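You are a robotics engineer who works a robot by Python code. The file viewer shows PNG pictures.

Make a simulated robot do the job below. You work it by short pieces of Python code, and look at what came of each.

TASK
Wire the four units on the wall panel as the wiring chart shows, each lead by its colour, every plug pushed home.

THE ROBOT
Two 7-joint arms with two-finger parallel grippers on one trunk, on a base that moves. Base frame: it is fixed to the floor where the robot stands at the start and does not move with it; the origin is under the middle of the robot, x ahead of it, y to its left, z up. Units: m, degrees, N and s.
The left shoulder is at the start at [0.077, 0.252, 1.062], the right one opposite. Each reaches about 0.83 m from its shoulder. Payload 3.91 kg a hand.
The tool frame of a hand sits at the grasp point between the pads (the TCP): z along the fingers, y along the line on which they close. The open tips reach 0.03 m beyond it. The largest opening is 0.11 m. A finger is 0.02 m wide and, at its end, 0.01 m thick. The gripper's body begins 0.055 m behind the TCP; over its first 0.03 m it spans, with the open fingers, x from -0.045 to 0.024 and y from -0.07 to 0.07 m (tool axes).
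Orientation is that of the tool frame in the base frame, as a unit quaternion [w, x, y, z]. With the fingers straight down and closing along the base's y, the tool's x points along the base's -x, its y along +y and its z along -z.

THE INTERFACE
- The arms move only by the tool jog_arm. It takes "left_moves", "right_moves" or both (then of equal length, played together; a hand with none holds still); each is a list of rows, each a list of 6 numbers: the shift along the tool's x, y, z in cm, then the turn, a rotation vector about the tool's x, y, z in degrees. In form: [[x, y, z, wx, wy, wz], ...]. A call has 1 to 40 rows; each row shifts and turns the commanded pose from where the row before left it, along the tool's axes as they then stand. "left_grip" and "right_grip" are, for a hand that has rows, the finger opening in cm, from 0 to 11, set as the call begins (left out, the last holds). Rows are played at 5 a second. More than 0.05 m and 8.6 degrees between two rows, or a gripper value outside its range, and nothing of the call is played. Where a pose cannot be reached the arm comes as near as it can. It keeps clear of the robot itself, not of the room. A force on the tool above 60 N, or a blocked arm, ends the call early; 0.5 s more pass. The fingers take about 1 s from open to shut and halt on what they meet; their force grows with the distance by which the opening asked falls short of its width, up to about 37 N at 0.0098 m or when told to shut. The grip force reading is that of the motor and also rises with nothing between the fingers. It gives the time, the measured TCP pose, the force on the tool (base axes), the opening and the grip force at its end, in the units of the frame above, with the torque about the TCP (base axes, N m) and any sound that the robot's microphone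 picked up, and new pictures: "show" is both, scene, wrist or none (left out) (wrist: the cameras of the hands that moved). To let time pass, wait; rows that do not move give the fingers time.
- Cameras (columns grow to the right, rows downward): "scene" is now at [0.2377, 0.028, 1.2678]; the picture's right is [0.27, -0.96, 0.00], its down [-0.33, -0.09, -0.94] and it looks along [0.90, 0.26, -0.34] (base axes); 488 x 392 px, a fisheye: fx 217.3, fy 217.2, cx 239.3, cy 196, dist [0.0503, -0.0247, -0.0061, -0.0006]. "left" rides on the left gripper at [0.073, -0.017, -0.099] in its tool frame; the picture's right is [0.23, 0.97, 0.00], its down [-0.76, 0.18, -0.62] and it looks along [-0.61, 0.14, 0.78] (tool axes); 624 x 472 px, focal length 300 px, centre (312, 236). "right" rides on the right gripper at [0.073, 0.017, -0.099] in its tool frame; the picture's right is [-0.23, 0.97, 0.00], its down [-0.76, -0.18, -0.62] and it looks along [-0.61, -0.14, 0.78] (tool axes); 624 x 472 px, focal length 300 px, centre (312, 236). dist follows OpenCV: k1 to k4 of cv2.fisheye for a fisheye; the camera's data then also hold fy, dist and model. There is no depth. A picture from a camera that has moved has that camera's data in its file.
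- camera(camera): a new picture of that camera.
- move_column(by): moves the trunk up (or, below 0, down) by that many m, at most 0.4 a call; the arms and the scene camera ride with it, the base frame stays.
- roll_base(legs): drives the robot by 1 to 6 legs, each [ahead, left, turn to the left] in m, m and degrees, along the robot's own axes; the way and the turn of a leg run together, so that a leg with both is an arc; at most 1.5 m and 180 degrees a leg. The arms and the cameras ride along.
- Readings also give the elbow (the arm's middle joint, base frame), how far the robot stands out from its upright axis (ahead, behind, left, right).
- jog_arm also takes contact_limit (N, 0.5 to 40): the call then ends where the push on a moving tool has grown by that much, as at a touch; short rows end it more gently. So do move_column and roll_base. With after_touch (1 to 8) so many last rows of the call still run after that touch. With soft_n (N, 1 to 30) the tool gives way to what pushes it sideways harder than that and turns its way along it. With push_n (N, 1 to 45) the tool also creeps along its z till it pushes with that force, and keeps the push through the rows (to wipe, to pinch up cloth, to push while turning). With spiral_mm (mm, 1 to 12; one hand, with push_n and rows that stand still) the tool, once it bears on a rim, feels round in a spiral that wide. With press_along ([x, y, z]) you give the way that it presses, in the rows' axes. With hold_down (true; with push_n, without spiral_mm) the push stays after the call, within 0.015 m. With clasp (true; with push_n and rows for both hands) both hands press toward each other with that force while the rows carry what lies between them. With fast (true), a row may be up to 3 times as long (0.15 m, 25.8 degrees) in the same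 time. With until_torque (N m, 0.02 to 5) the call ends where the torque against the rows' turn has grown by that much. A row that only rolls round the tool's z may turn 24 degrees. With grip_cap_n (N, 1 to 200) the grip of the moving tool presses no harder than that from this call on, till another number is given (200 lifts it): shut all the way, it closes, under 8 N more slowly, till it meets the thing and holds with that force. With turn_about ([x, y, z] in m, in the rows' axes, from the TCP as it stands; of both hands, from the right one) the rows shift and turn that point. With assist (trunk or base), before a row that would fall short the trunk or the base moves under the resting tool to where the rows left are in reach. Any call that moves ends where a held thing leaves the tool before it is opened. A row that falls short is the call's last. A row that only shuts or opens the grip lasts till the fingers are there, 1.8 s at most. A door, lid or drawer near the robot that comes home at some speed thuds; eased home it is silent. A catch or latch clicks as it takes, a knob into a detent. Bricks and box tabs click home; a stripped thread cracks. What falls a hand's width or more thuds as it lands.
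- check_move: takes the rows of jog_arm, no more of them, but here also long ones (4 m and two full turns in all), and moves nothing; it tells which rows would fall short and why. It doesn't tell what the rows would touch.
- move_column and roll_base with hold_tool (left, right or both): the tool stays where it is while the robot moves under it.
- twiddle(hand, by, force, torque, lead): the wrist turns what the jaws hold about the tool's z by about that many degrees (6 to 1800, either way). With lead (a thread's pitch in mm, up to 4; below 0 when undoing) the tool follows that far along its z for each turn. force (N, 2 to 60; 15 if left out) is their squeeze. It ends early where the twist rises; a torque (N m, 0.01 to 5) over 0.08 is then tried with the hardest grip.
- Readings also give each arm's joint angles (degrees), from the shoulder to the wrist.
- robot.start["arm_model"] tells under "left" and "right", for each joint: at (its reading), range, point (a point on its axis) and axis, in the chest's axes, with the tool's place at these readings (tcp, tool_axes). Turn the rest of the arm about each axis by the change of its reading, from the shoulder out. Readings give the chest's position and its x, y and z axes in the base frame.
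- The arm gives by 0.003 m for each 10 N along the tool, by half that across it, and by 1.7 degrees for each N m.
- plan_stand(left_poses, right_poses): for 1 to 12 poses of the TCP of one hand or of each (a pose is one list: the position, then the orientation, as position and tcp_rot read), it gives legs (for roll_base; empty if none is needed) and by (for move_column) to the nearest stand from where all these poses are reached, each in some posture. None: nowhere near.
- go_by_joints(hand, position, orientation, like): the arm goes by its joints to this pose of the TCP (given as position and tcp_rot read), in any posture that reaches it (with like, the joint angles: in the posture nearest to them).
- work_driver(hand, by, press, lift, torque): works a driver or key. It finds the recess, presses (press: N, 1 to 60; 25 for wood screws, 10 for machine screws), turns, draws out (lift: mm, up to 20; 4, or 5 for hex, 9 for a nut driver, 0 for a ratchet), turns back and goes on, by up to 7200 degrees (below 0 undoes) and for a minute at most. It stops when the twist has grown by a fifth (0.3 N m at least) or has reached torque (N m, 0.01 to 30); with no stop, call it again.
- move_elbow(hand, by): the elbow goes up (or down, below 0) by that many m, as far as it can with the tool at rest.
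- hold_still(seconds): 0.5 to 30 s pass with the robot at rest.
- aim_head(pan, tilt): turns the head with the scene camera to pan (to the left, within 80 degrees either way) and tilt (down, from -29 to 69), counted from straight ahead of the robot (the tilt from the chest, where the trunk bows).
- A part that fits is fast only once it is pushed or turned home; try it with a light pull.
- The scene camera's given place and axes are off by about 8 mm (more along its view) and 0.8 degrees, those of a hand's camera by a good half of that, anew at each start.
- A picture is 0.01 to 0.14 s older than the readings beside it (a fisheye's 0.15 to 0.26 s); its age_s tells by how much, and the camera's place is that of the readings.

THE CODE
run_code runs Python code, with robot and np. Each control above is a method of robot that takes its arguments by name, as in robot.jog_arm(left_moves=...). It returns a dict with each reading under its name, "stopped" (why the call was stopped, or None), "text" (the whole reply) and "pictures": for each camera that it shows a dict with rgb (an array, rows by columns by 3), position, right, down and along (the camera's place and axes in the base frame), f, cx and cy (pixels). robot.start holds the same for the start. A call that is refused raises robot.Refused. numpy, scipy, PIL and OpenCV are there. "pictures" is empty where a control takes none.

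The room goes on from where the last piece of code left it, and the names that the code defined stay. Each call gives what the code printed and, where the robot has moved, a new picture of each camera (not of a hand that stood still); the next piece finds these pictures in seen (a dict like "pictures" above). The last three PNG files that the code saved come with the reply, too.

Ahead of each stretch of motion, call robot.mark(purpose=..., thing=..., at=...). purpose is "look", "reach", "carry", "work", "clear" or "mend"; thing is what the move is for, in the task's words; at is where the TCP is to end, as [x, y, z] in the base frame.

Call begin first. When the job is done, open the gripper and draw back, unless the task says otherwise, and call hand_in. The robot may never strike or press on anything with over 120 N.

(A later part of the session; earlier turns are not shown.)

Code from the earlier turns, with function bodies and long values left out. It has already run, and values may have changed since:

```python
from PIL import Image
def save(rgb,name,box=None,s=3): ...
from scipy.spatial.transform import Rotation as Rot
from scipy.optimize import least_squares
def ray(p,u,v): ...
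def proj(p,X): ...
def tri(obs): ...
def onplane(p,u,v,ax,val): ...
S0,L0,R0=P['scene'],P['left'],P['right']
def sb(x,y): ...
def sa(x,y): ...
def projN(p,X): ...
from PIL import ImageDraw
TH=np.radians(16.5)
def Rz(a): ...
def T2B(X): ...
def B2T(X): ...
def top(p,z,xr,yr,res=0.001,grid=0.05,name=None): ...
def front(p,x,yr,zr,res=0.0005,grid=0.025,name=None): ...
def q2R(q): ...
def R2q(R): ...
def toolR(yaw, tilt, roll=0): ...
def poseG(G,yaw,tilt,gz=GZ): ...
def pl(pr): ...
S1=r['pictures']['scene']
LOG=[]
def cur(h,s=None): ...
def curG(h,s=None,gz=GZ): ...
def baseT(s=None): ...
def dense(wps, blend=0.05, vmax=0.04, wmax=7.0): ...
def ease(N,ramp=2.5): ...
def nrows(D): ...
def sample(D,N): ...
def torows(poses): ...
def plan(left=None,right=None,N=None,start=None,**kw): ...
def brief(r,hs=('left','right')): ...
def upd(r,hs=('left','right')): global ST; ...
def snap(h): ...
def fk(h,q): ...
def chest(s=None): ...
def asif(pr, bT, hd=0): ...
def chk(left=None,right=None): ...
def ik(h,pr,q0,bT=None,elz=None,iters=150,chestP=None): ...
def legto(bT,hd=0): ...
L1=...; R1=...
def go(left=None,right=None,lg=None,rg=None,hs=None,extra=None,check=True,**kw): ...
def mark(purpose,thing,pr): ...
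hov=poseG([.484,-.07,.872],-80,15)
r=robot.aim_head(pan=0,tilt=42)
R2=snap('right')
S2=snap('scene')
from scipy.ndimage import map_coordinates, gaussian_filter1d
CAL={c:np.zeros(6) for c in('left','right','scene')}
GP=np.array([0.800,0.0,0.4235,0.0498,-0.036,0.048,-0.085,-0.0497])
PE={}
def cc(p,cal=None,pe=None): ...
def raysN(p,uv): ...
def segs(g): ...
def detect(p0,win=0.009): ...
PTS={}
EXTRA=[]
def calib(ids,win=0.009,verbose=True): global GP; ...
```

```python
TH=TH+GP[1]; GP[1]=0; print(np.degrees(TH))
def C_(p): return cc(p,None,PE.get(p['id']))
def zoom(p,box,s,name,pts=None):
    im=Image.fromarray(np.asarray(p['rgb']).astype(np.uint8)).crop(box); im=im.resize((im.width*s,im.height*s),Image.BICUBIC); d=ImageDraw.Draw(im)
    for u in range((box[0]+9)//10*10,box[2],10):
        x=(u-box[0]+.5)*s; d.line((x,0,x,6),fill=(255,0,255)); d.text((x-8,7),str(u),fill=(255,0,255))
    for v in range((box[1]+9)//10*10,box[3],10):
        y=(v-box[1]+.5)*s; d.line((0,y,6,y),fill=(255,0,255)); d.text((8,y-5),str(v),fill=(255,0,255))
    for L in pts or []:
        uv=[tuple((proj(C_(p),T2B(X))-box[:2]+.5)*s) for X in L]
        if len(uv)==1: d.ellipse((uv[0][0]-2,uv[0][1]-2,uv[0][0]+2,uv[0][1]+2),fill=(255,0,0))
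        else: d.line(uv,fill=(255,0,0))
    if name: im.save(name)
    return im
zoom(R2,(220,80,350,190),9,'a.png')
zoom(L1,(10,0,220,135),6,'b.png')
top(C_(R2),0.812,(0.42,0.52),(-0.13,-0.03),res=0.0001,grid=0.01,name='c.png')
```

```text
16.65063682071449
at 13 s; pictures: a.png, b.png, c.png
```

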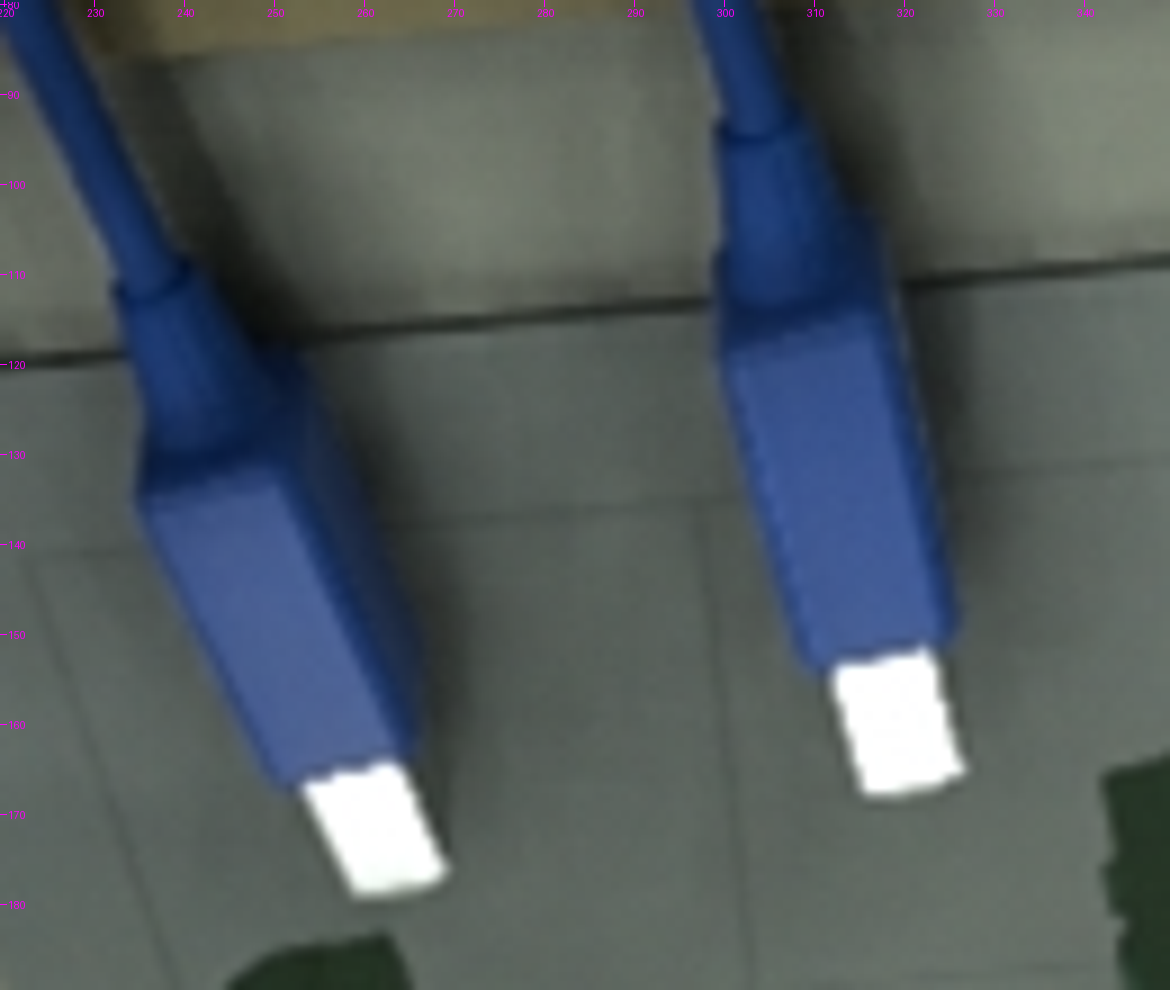

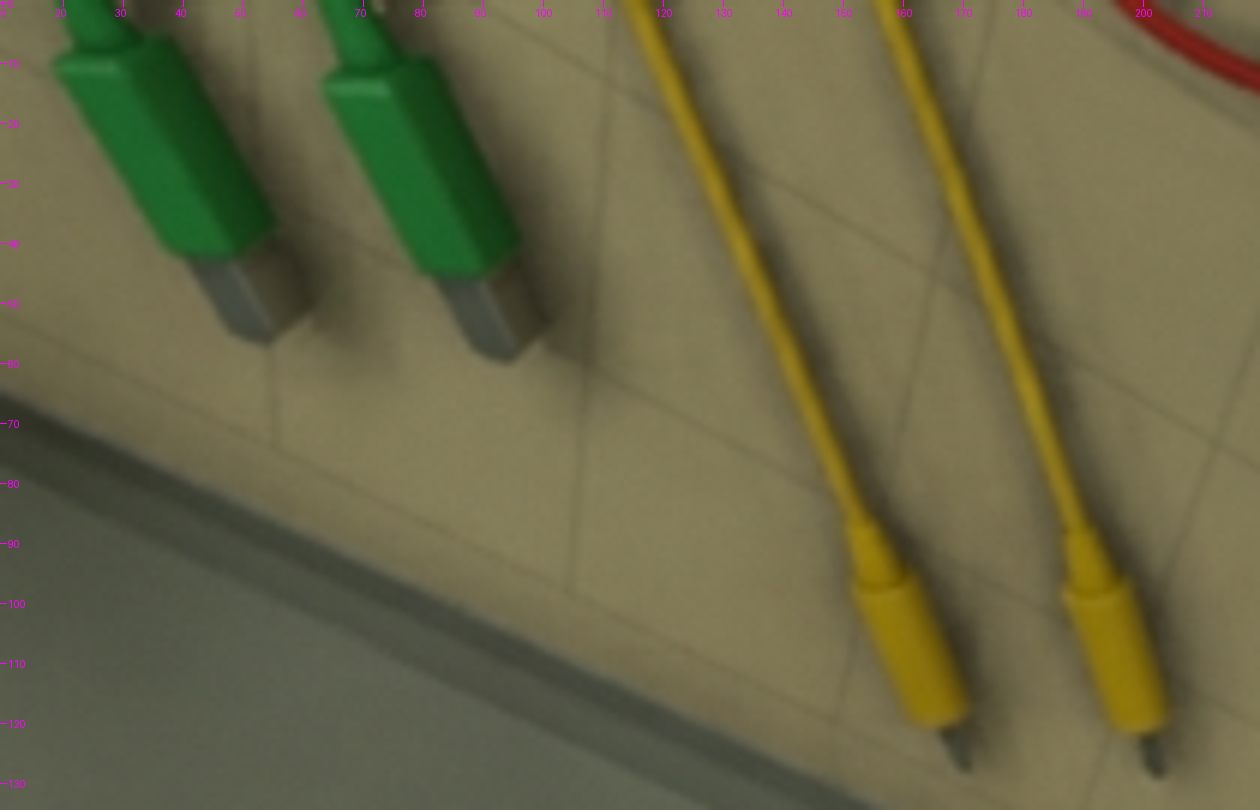

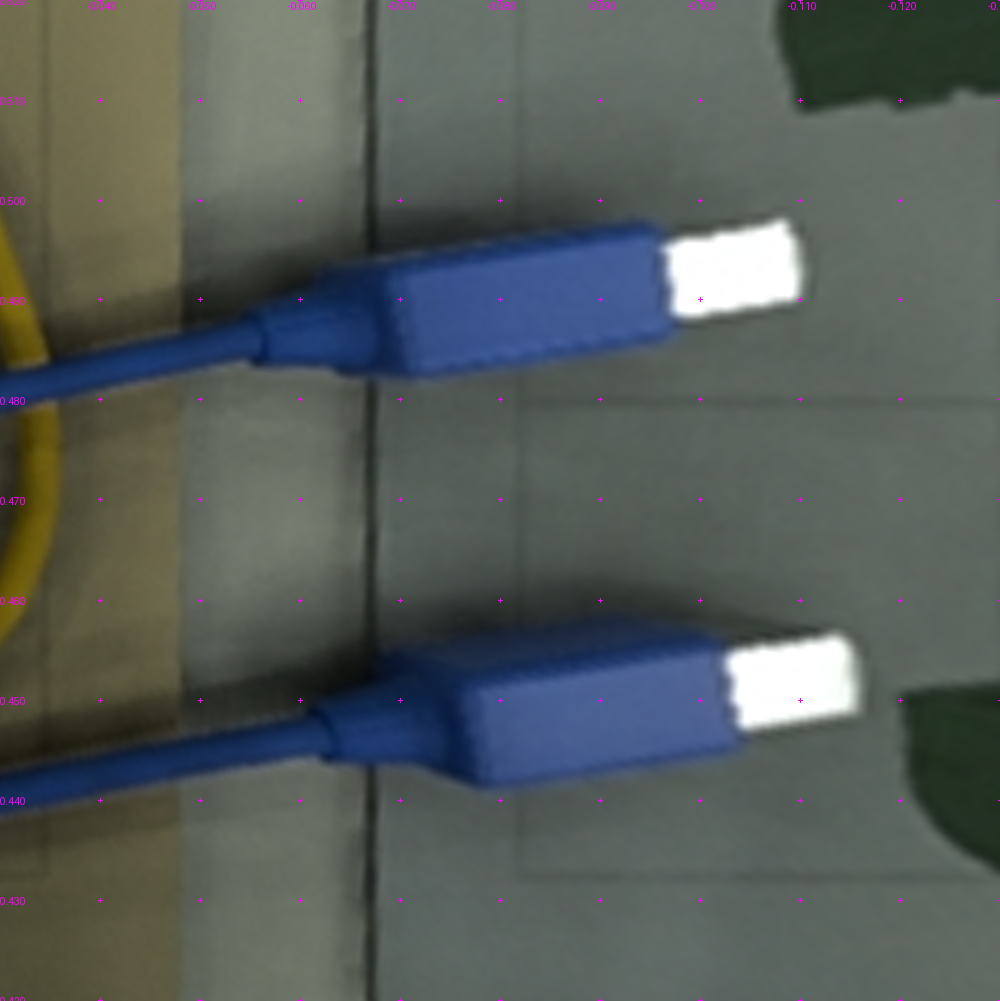

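```python
zoom(R1,(10,225,330,340),5,'a.png')
front(C_(R1),0.783,(-0.76,-0.45),(0.79,0.92),res=0.0002,name='b.png')
front(C_(S1),0.783,(-0.76,-0.30),(0.79,0.92),res=0.0003,name='c.png')
```

```text
at 13 s; pictures: a.png, b.png, c.png
```

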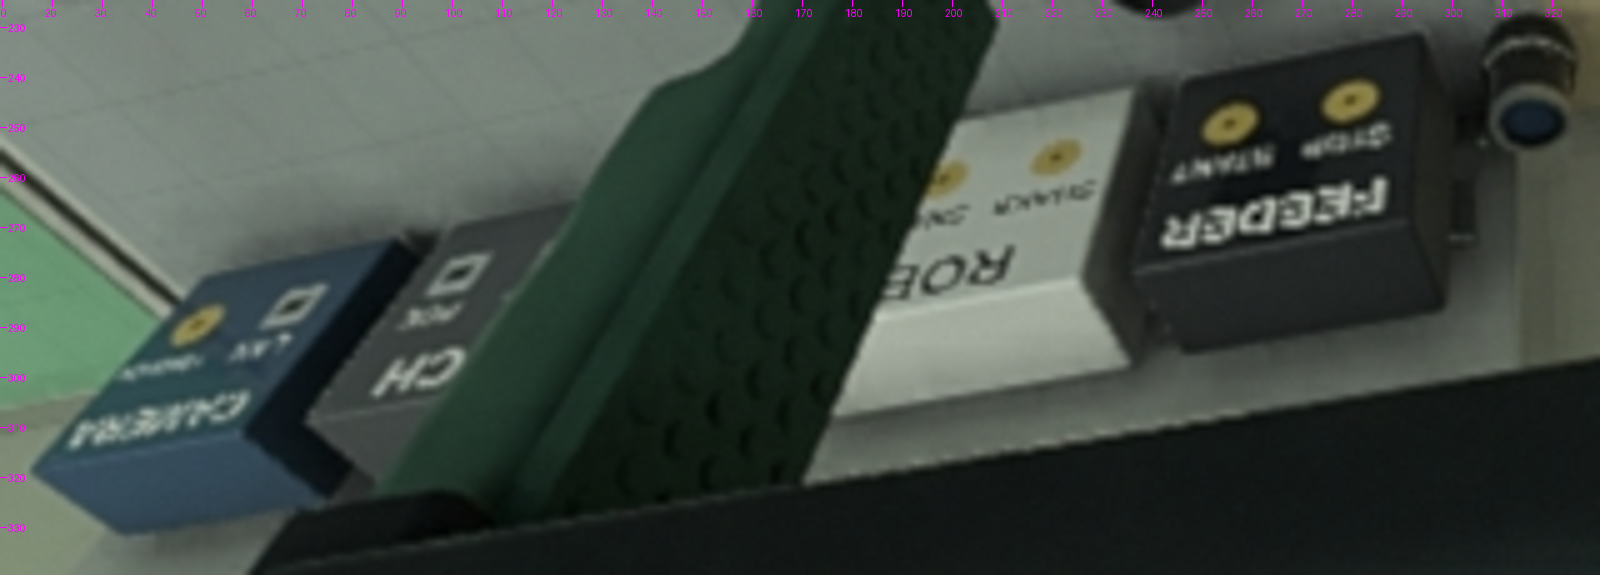

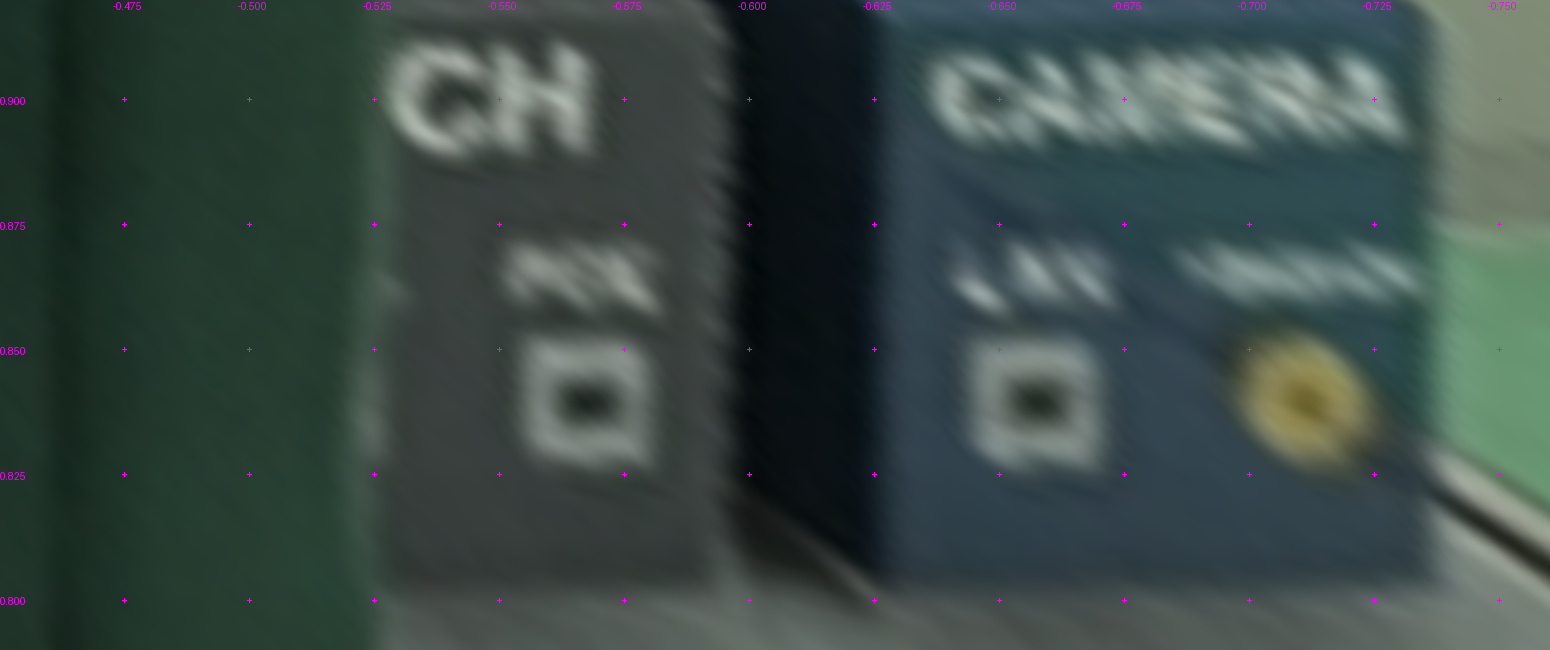

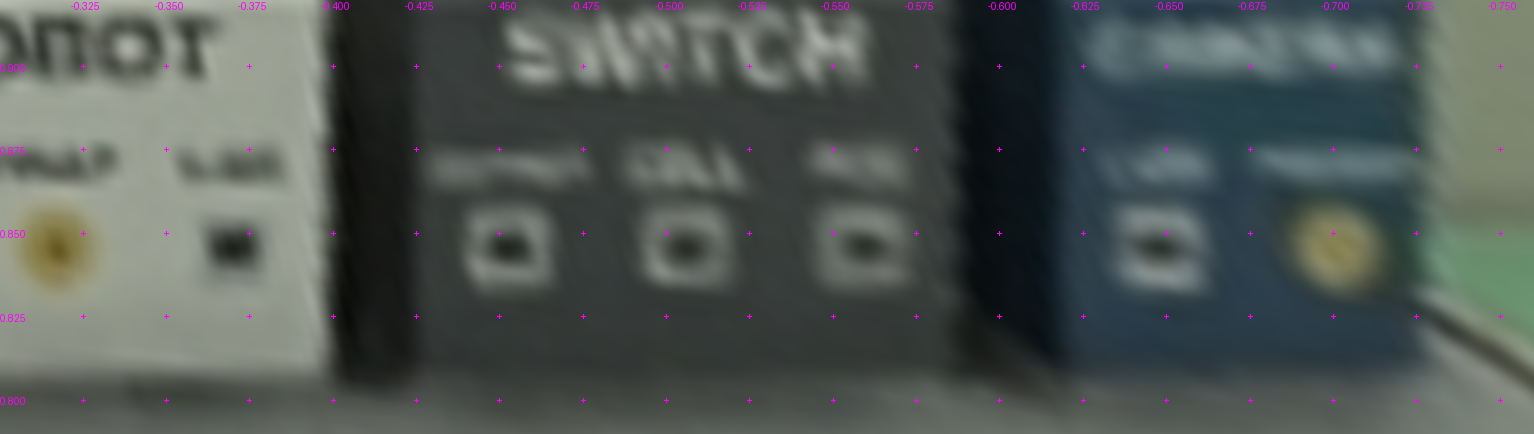

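```python
g=poseG([.489,-.0775,.8134],-81.4,15)
mark('reach','the blue lead\'s plug that is threaded through the yellow lead',g)
r=go(right=[poseG([.489,-.0775,.85],-81.4,15)+(0.6,),poseG([.489,-.0775,.821],-81.4,15)+(0.5,)],rg=3.2)
R3=snap('right')
p,R=cur('right')
def rowsW(h,steps):
    p,R=cur(h); return [[float(x) for x in np.r_[R.T@T2B(s)*100,0,0,0]] for s in steps]
r=robot.jog_arm(right_moves=rowsW('right',[[0,0,-.002]]*8),contact_limit=3); upd(r,['right'])
R4=snap('right')
save(R4['rgb'],'a.png',(160,40,460,330),4)
```

```text
rows 5
t 14.1 stopped None base (array([0.1113, 0.0265]), np.float64(-0.5506368207144874)) chest [0.1544, 0.0732, 1.0768]
  right G (array([ 0.4892, -0.078 ,  0.8223]), np.float64(-81.4), np.float64(15.1), np.float64(-0.1)) w 0.0324 gf 0.0 F(T) [0.7 0.4 0.6] Tq [-0.03  0.01 -0.02] 
     q [139.9, 18.2, -113.9, 122.2, -84.3, 81.1, 0.4] elbowT [ 0.497 -0.305  1.155]
  * right joints allow a turn about the tool's z of : [170.0, -170.0]
t 16.2 stopped stopped in row 8 (right hand): the force on the tool changed by as much as was asked; the commanded pose now lies on the row's line, as far along as the tool got base (array([0.1113, 0.0265]), np.float64(-0.5506368207144874)) chest [0.1544, 0.0732, 1.0767]
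  right G (array([ 0.4893, -0.0798,  0.8081]), np.float64(-81.4), np.float64(15.3), np.float64(-0.1)) w 0.0324 gf 0.1 F(T) [0.6 0.1 0.3] Tq [-0.   -0.01  0.01] 
     q [138.3, 17.9, -115.0, 122.0, -86.3, 80.3, 0.9] elbowT [ 0.5   -0.303  1.145]
  * right joints allow a turn about the tool's z of : [170.0, -170.0]
  * stopped in row 8 (right hand) : the force on the tool changed by as much as was asked; the commanded pose now lies on the row's line, as far along as the tool got
at 16 s; pictures: scene, right, a.png
```

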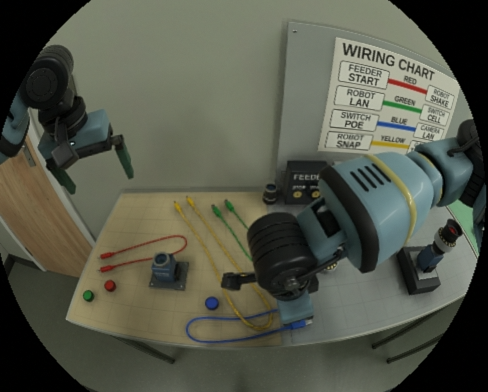

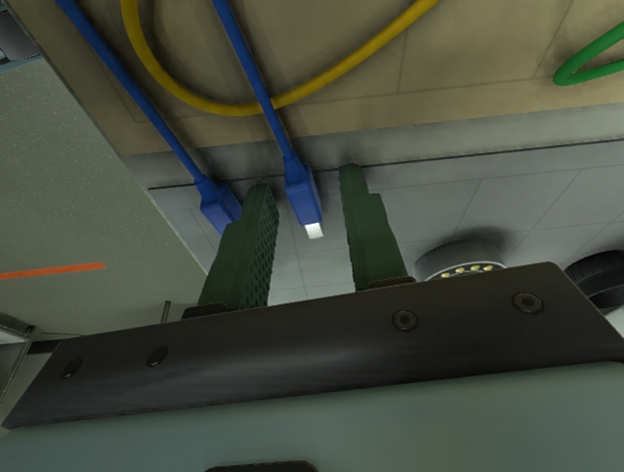

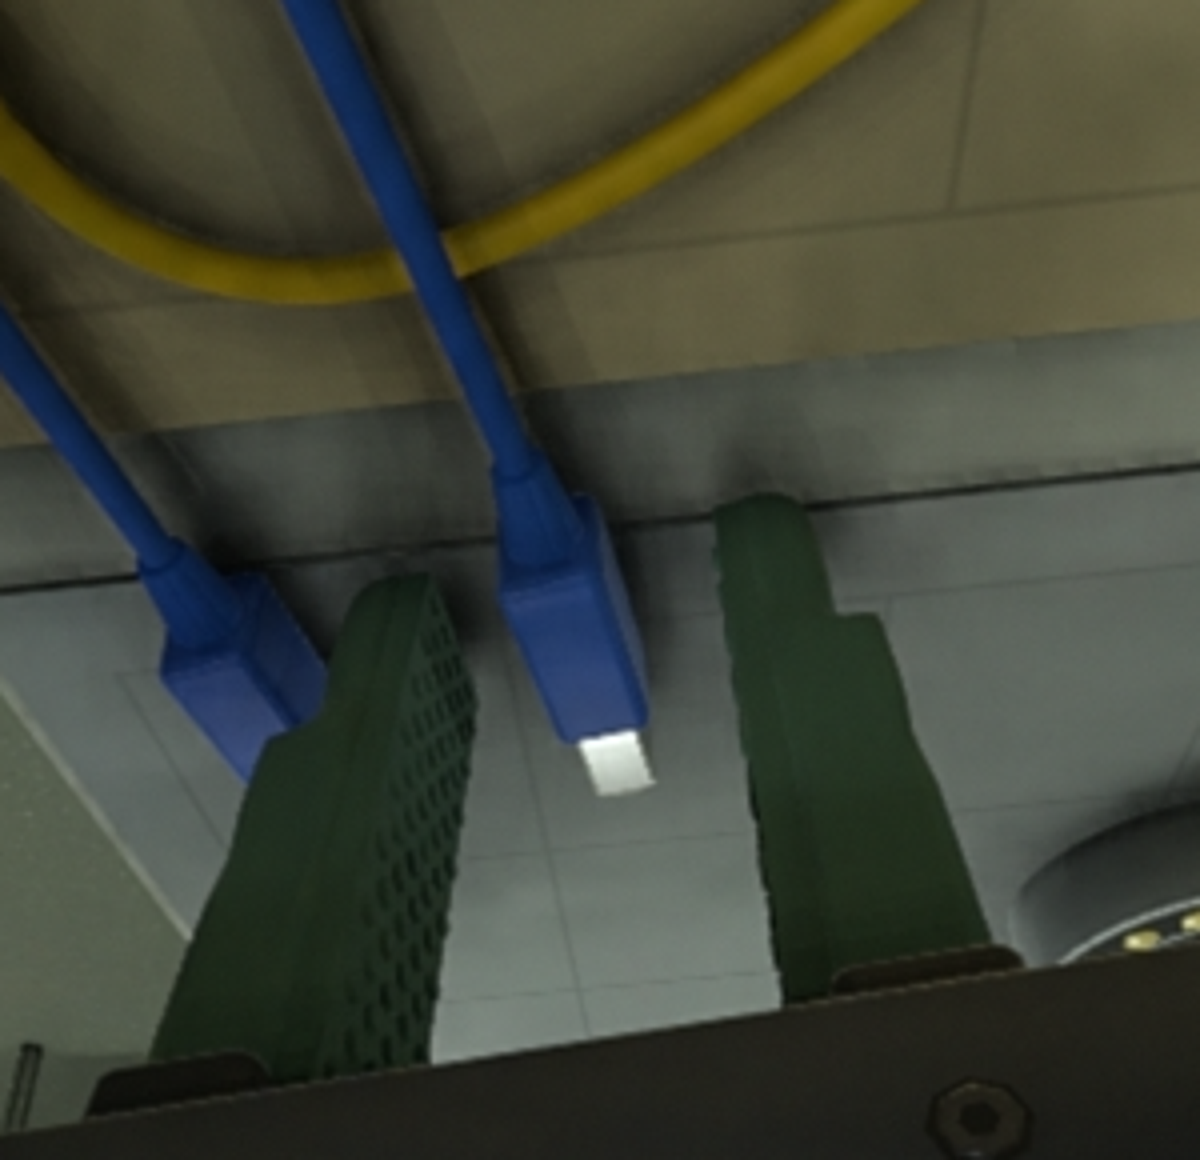

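```python
calib(list(range(len(LOG))),0.004)
for p in (R2,R3,R4): print(p['id'],B2T(C_(p)['position']))
zoom(R4,(190,140,370,250),7,'a.png'); zoom(R3,(190,120,370,230),7,'b.png')
```

```text
left [-3.8  2.3  2.4] [-0.43  0.33 -0.23] sd [0.8 1.3 1.1] [0.1  0.1  0.09]
right [ 3.4  1.4 -0. ] [-0.35 -0.26  0.5 ] sd [0.5 1.2 1.1] [0.06 0.08 0.08]
scene [ 3.9 -0.5  9.3] [ 0.36 -0.5   0.15] sd [1.  1.5 1. ] [0.13 0.11 0.08]
grid [ 0.8047  0.0002  0.4302  0.0495 -0.0371  0.0477 -0.0868 -0.0501] ang 0.011380484934748167 sdz 0.001618097714073504
0 left 98 med 0.06 [ 0.1  0.2 -0. ] [-0.02  0.02 -0.02]
1 right 130 med 0.07 [-0.5  0.1  0.4] [-0.   -0.06  0.04]
2 left 39 med 0.04 [-0.2 -0.2  0.1] [ 0.01 -0.02  0.01]
3 right 158 med 0.06 [ 0.7 -0.2 -0.5] [0.02 0.02 0.02]
4 right 30 med 0.11 [-0.1 -0.2  0.1] [ 0.    0.02 -0.06]
5 scene 81 med 0.08 [-0.1 -0.4 -0.2] [ 0.04 -0.05 -0.04]
6 scene 84 med 0.11 [0.1 0.2 0.1] [-0.02  0.02  0.01]
7 scene 84 med 0.12 [0.1 0.2 0.1] [-0.02  0.02  0.02]
8 right 10 med 0.14 [0.  0.4 0. ] [-0.03  0.01  0.02]
9 right 8 med 0.1 [-0.1  0.  -0.1] [-0. -0. -0.]
4 [0.4856 0.0325 0.9751]
8 [0.4962 0.025  0.9246]
9 [0.4958 0.0238 0.9109]
at 16 s; pictures: a.png, b.png
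```

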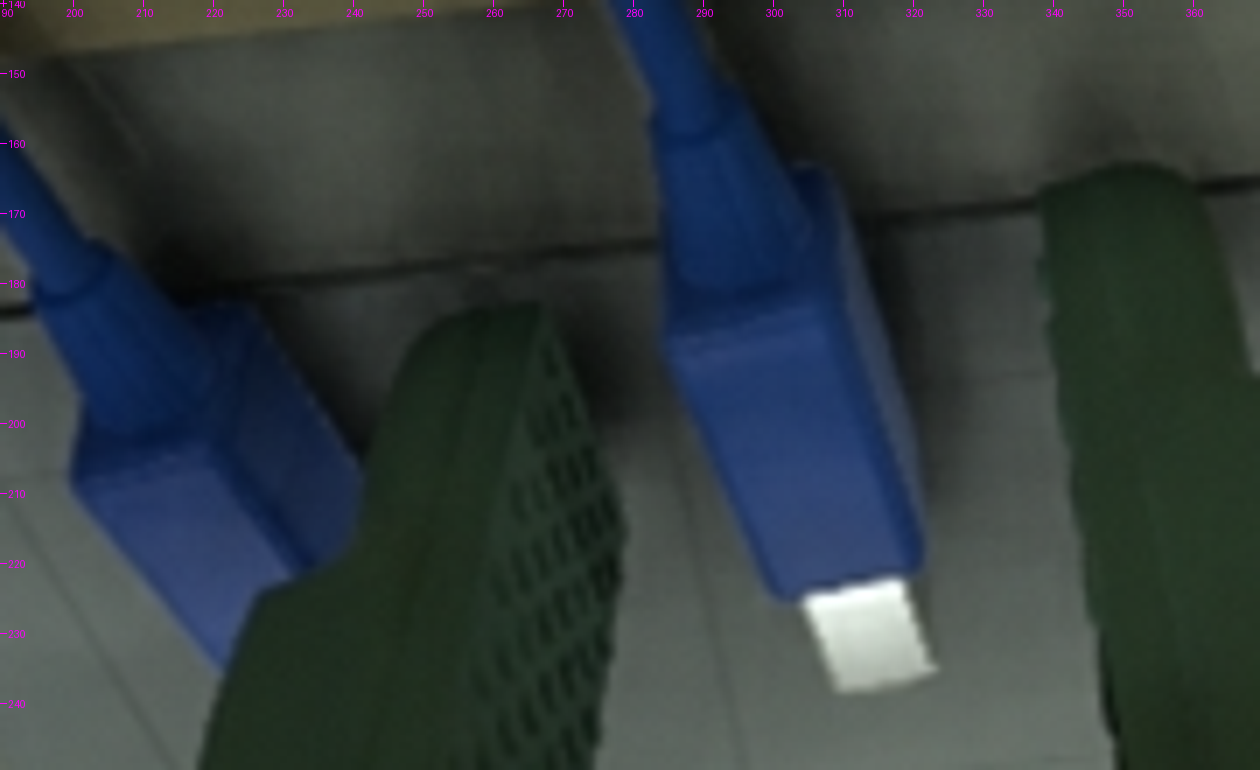

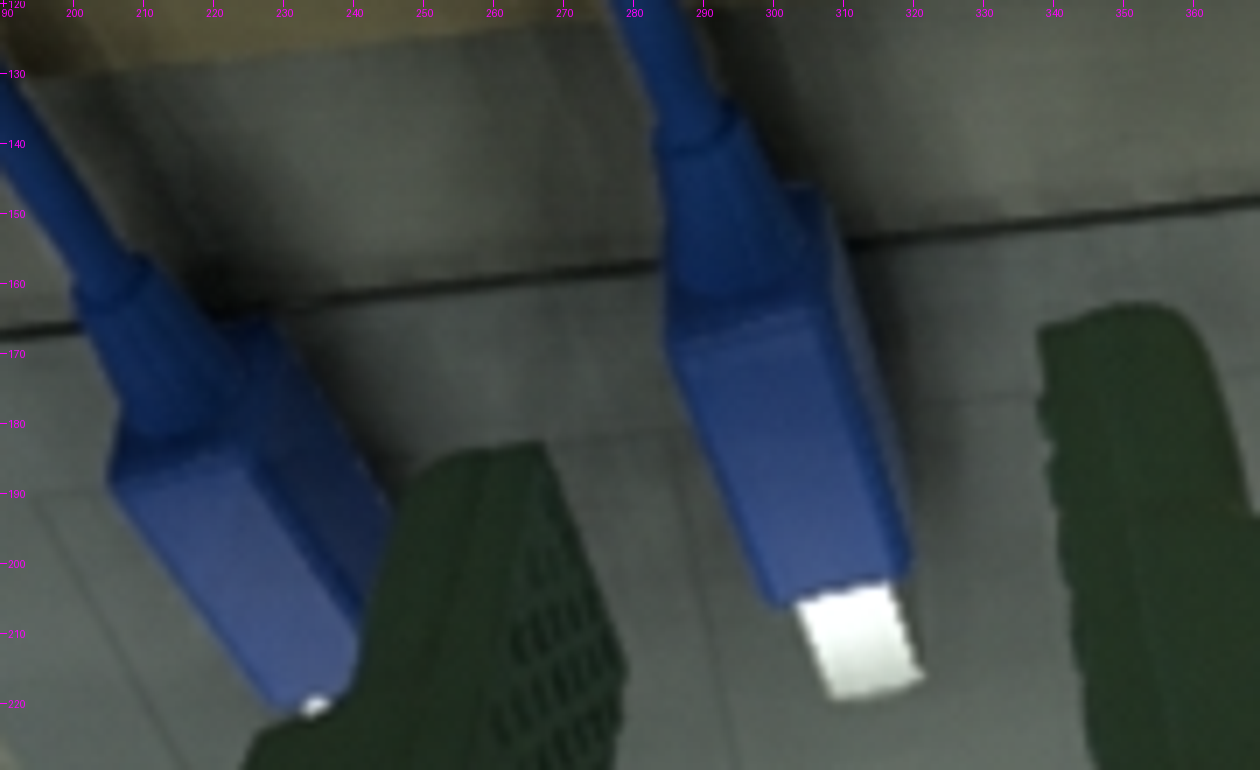

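```python
def triT(obs):
    X,e=tri([(C_(p),u,v) for p,u,v in obs]); return B2T(X),np.array(e).ravel()
for n,o in dict(tip=[(R2,321,167.3),(R3,314.7,218.3),(R4,316,237.3)],reartop=[(R2,308,116.5),(R3,295.5,167.5),(R4,295.5,188)],
  rbr=[(R2,316.5,103),(R3,307,146),(R4,307.5,164)],rtr=[(R2,317,114.5),(R3,306.5,165),(R4,307.5,185.5)],ft=[(R2,317,152.5),(R3,309.5,203.5),(R4,311,223)],
  boot=[(R2,304,92.5),(R3,289,137.5),(R4,288.5,155)]).items(): print(n,*triT(o))
def planeT(p,u,v,ax,val):
    o,d=ray(C_(p),u,v);o=B2T(o);d=B2T(d);return o+d*(val-o[ax])/d[ax]
print('tip corners of fingers on mat',planeT(R4,267,183,2,GP[0]),planeT(R4,338,166.5,2,GP[0]))
p,R=cur('right'); print('model',B2T(p+R@[.01,-.0162,.03]),B2T(p+R@[.01,.0162,.03]))
for X in ([.01,-.0162,.03],[.01,.0162,.03],[-.01,-.0162,.03],[.007,-.0162,.03],[-.007,-.0162,.03]): print(X,proj(C_(R4),p+R@X))
```

```text
tip [ 0.4938 -0.1033  0.8188] [-0.1 -0.  -0.1 -0.   0.2  0. ]
reartop [ 0.4878 -0.0634  0.8218] [ 0.3  0.1 -0.6 -0.   0.2 -0.1]
rbr [ 0.4935 -0.065   0.8057] [ 0.2 -0.  -0.5  0.3  0.4 -0.3]
rtr [ 0.4928 -0.0625  0.8219] [ 0.2  0.1 -0.4  0.   0.2 -0.1]
ft [ 0.4919 -0.091   0.8187] [ 0.4  0.1 -0.2  0.  -0.3 -0.1]
boot [ 0.4864 -0.055   0.8112] [-0.2  0.  -0.3 -0.4  0.5  0.4]
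tip corners of fingers on mat [ 0.4731 -0.0749  0.8047] [ 0.5071 -0.0693  0.8047]
model [ 0.472  -0.0737  0.8017] [ 0.5041 -0.0689  0.8016]
[0.01, -0.0162, 0.03] [264.4271 176.9308]
[0.01, 0.0162, 0.03] [330.6952 162.0086]
[-0.01, -0.0162, 0.03] [277.1826 210.6674]
[0.007, -0.0162, 0.03] [266.4764 182.3508]
[-0.007, -0.0162, 0.03] [275.3977 205.9466]
at 16 s; pictures: none, as the robot has not moved
```

```python
from scipy.ndimage import gaussian_filter
from scipy.special import erf
def fitsock(p,y0,z0,xf=0.783,rad=0.017):
    q=C_(p); c=proj(q,T2B([xf,y0,z0])); n=12; ss=6
    us=np.arange(int(c[0])-n,int(c[0])+n); vs=np.arange(int(c[1])-n,int(c[1])+n)
    uu=(us[:,None]+(np.arange(ss)+.5)/ss-.5).ravel(); vv=(vs[:,None]+(np.arange(ss)+.5)/ss-.5).ravel()
    U,V=np.meshgrid(uu,vv); d=B2T(raysN(q,np.stack([U.ravel(),V.ravel()],1))); o=B2T(q['position'])
    X=(o+d*((xf-o[0])/d[:,0])[:,None]).reshape(U.shape+(3,)); Y=(X[...,1]-y0)*1000; Z=(X[...,2]-z0)*1000
    img=np.asarray(p['rgb']).astype(float).mean(-1)[vs[0]:vs[-1]+1,us[0]:us[-1]+1]
    ds=lambda A:A.reshape(2*n,ss,2*n,ss).mean((1,3))
    m=(abs(ds(Y))<rad*1000+2)&(ds(Z)<13)&(ds(Z)>-19)
    box=lambda y,z,w,h:0.25*(erf((w/2-abs(Y-y))/.5)+1)*(erf((h/2-abs(Z-z))/.5)+1)
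    def f(x):
        y,z,w,h,sg,b,fr,dy,dz=x; A=b+(fr-b)*box(y,z,26,26); A=A+(12-A)*box(y+dy,z+dz,w,h)
        return (ds(gaussian_filter(A,sg*ss))-img)[m]
    s=least_squares(f,[0,0,10,10,.7,img[m].mean(),130,0,0],diff_step=1e-3,x_scale=[1,1,1,1,.1,10,10,1,1]); return s.x.round(1),np.sqrt(np.mean(s.fun**2)).round(1)
print(fitsock(R1,-0.5675,0.8395));print(fitsock(R1,-0.6575,0.8395))
for S in (S0,S1):
    for y in (-0.370,-0.452,-0.505,-0.559): print(y,fitsock(S,y,0.8455))
```

```text
(array([  0.8,   0.9,  12.5,   6.5,   0.6,  52.6, 128.4,  -0.7,  -0.8]), np.float64(6.7))
(array([  1.1,   0.7,  10.5,   6.7,   0.5,  57.8, 128.3,  -0.6,  -0.4]), np.float64(6.8))
-0.37 (array([  0.2,  -1. ,  13.4,   9.8,   0.8, 155. , 142. ,  -0. ,   0.7]), np.float64(3.2))
-0.452 (array([ -0.4,  -0.5,  12.8,   6.4,   0.6,  49.6, 124.2,  -0.2,   0.5]), np.float64(6.4))
-0.505 (array([ -0.7,  -0.8,  12.7,   5.8,   0.5,  52.9, 119.4,   0.1,   0.6]), np.float64(4.7))
-0.559 (array([  0. ,   0. ,  12.3,   6.7,   0.6,  55. , 116.1,  -0.3,  -0.4]), np.float64(3.7))
-0.37 (array([  1.3, -18.8,  14.4,  10.4,   0.8, 152.8, 142.7,  -1.2,  19. ]), np.float64(3.8))
-0.452 (array([ -0.4,   0.4,  11.4,   6.2,   0.5,  51.5, 114.3,  -0.1,  -0.6]), np.float64(6.2))
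-0.505 (array([ -0.4,   1.1,  11.1,   7.1,   0.6,  50.8, 116.6,  -0.5,  -1.4]), np.float64(5.8))
-0.559 (array([  0.5,   1.6,  12.7,   5.2,   0.5,  56.9, 113.6,  -0.8,  -1.7]), np.float64(3.8))
at 16 s; pictures: none, as the robot has not moved
```

```python
top(C_(R1),0.807,(0.40,0.86),(-0.15,0.26),res=0.0004,grid=0.025,name='a.png')
top(C_(L0),0.807,(0.40,0.86),(-0.05,0.42),res=0.0004,grid=0.025,name='b.png')
zoom(R0,(150,130,460,250),5,'c.png')
```

```text
at 16 s; pictures: a.png, b.png, c.png
```

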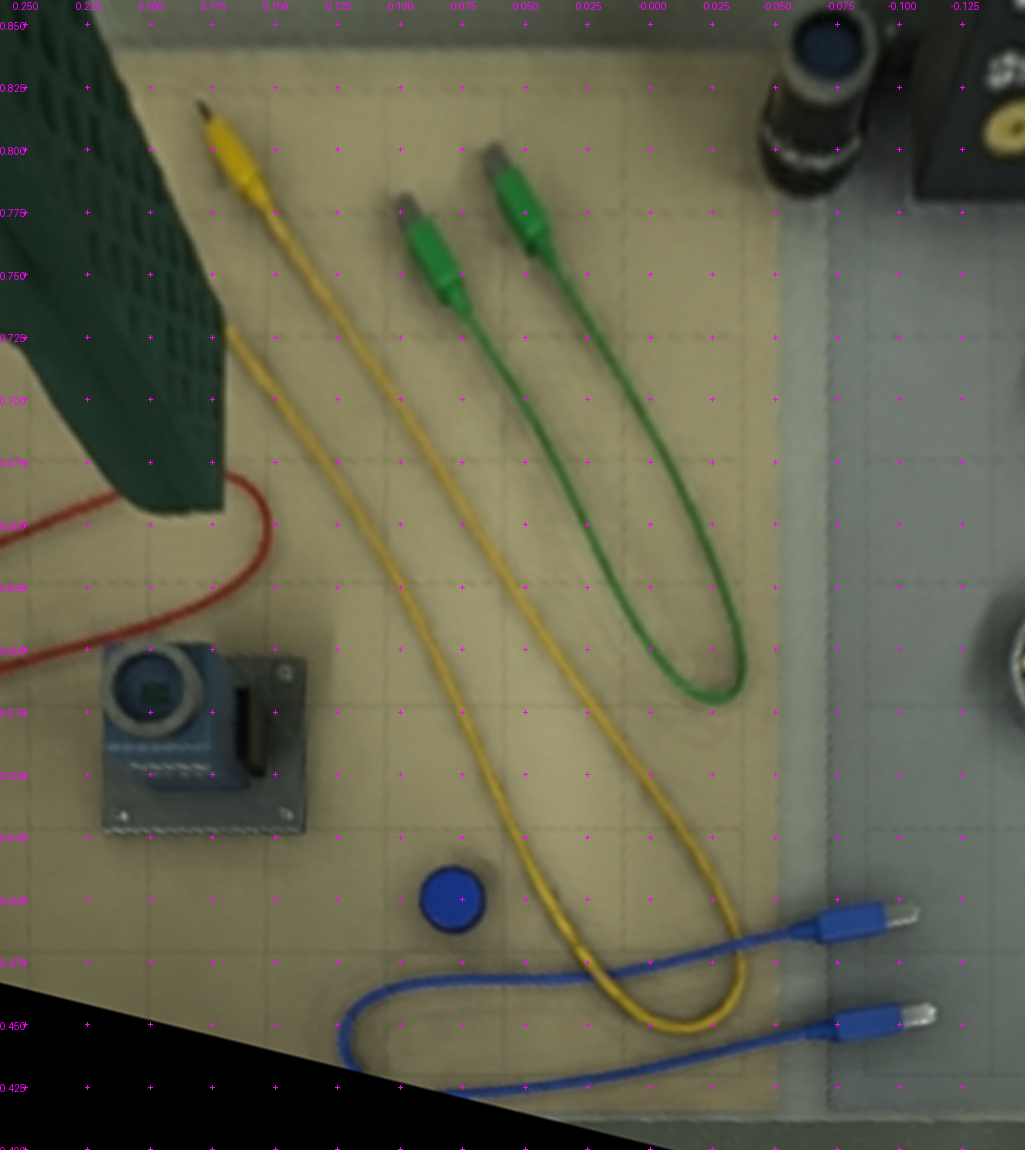

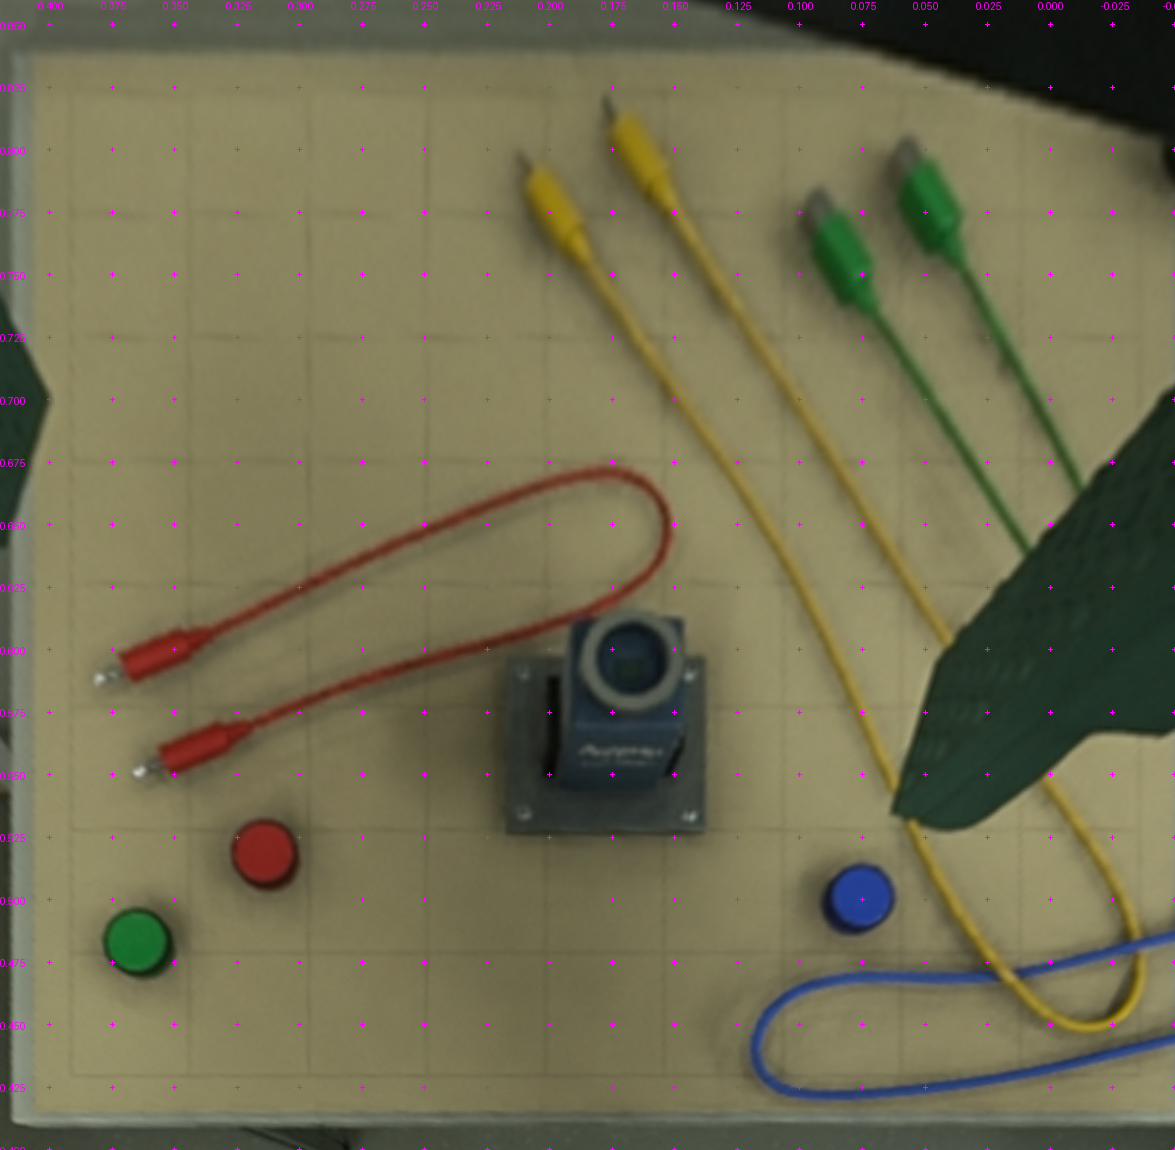

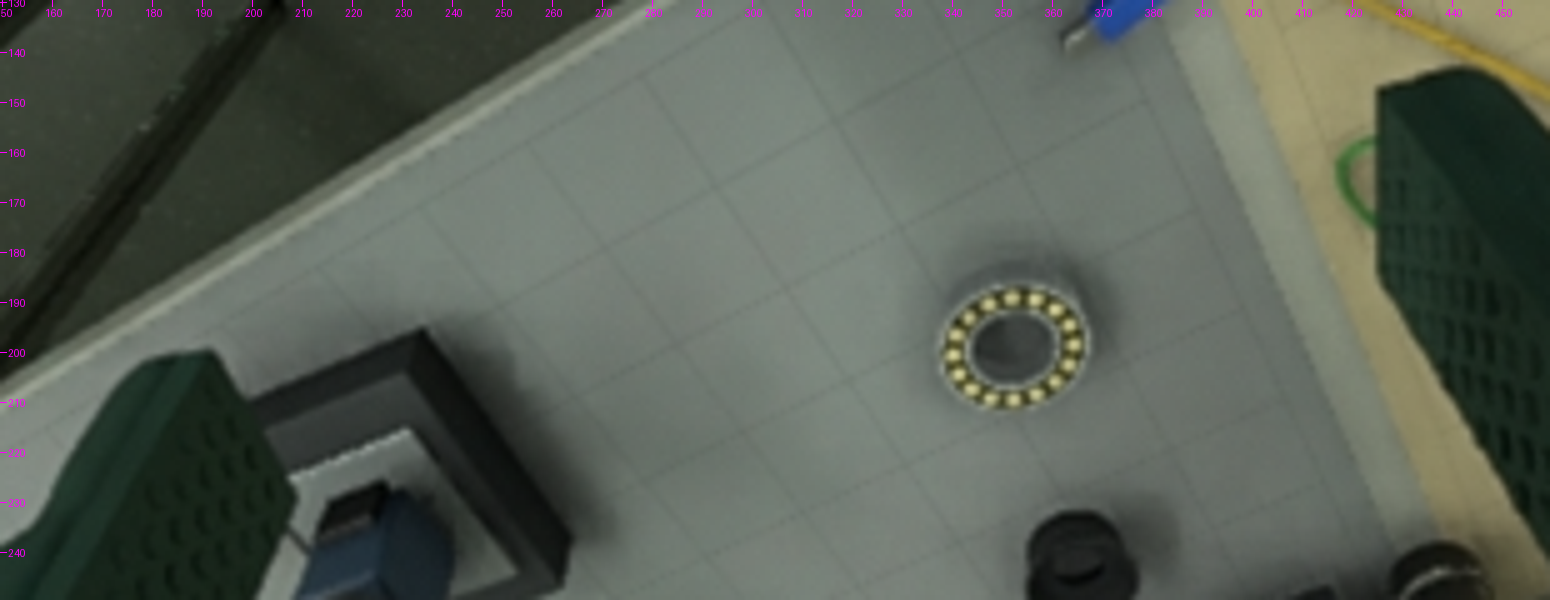

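```python
mark('reach','the blue lead\'s plug',poseG([.4896,-.079,.8093],-81.4,15))
r=robot.jog_arm(right_moves=rowsW('right',[[.0004,.0008,.0012],[0,0,0],[0,0,0]]),right_grip=0); upd(r,['right'])
R5=snap('right')
if r['right_gripper_width']>0.007:
    end=poseG([.556,.035,.8105],20,15)
    mark('carry','the blue lead\'s plug, out of the yellow lead\'s loop',end)
    r=go(right=[poseG([.495,-.072,.835],-75,15)+(.5,),poseG([.535,-.03,.84],-35,15)+(.7,),poseG([.556,.032,.832],17,15)+(.7,),end+(.35,)],blend=0.025)
    R6=snap('right'); save(R6['rgb'],'a.png',None,2)
    S3=snap('scene'); top(C_(S3),0.807,(0.38,0.86),(-0.2,0.3),res=0.0005,name='b.png')
```

```text
t 16.9 stopped None base (array([0.1113, 0.0265]), np.float64(-0.5506368207144874)) chest [0.1544, 0.0732, 1.0768]
  right G (array([ 0.4904, -0.0787,  0.8089]), np.float64(-81.4), np.float64(15.3), np.float64(-0.1)) w 0.0111 gf 37.3 F(T) [ 0.2 -1.   0.3] Tq [-0.01  0.   -0.01] 
     q [138.4, 17.8, -114.9, 122.0, -86.1, 80.4, 1.0] elbowT [ 0.501 -0.305  1.143]
  * left_mean force : [-0.17, 0.35, 0.12]
  * right_mean force : [-0.08, 0.06, -0.22]
  * right joints allow a turn about the tool's z of : [170.0, -170.0]
rows 26
t 22.6 stopped None base (array([0.1113, 0.0265]), np.float64(-0.5506368207144874)) chest [0.1539, 0.0731, 1.0773]
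  right G (array([0.5562, 0.035 , 0.8113]), np.float64(20.1), np.float64(15.3), np.float64(0.4)) w 0.0111 gf 37.1 F(T) [ 0.2 -0.5  0. ] Tq [ 0.    0.   -0.01] 
     q [134.8, 12.7, -111.0, 113.4, -101.3, 65.7, -96.5] elbowT [ 0.509 -0.276  1.131]
  * right joints allow a turn about the tool's z of : [290.0, -70.0]
at 23 s; pictures: scene, right, a.png, b.png
```

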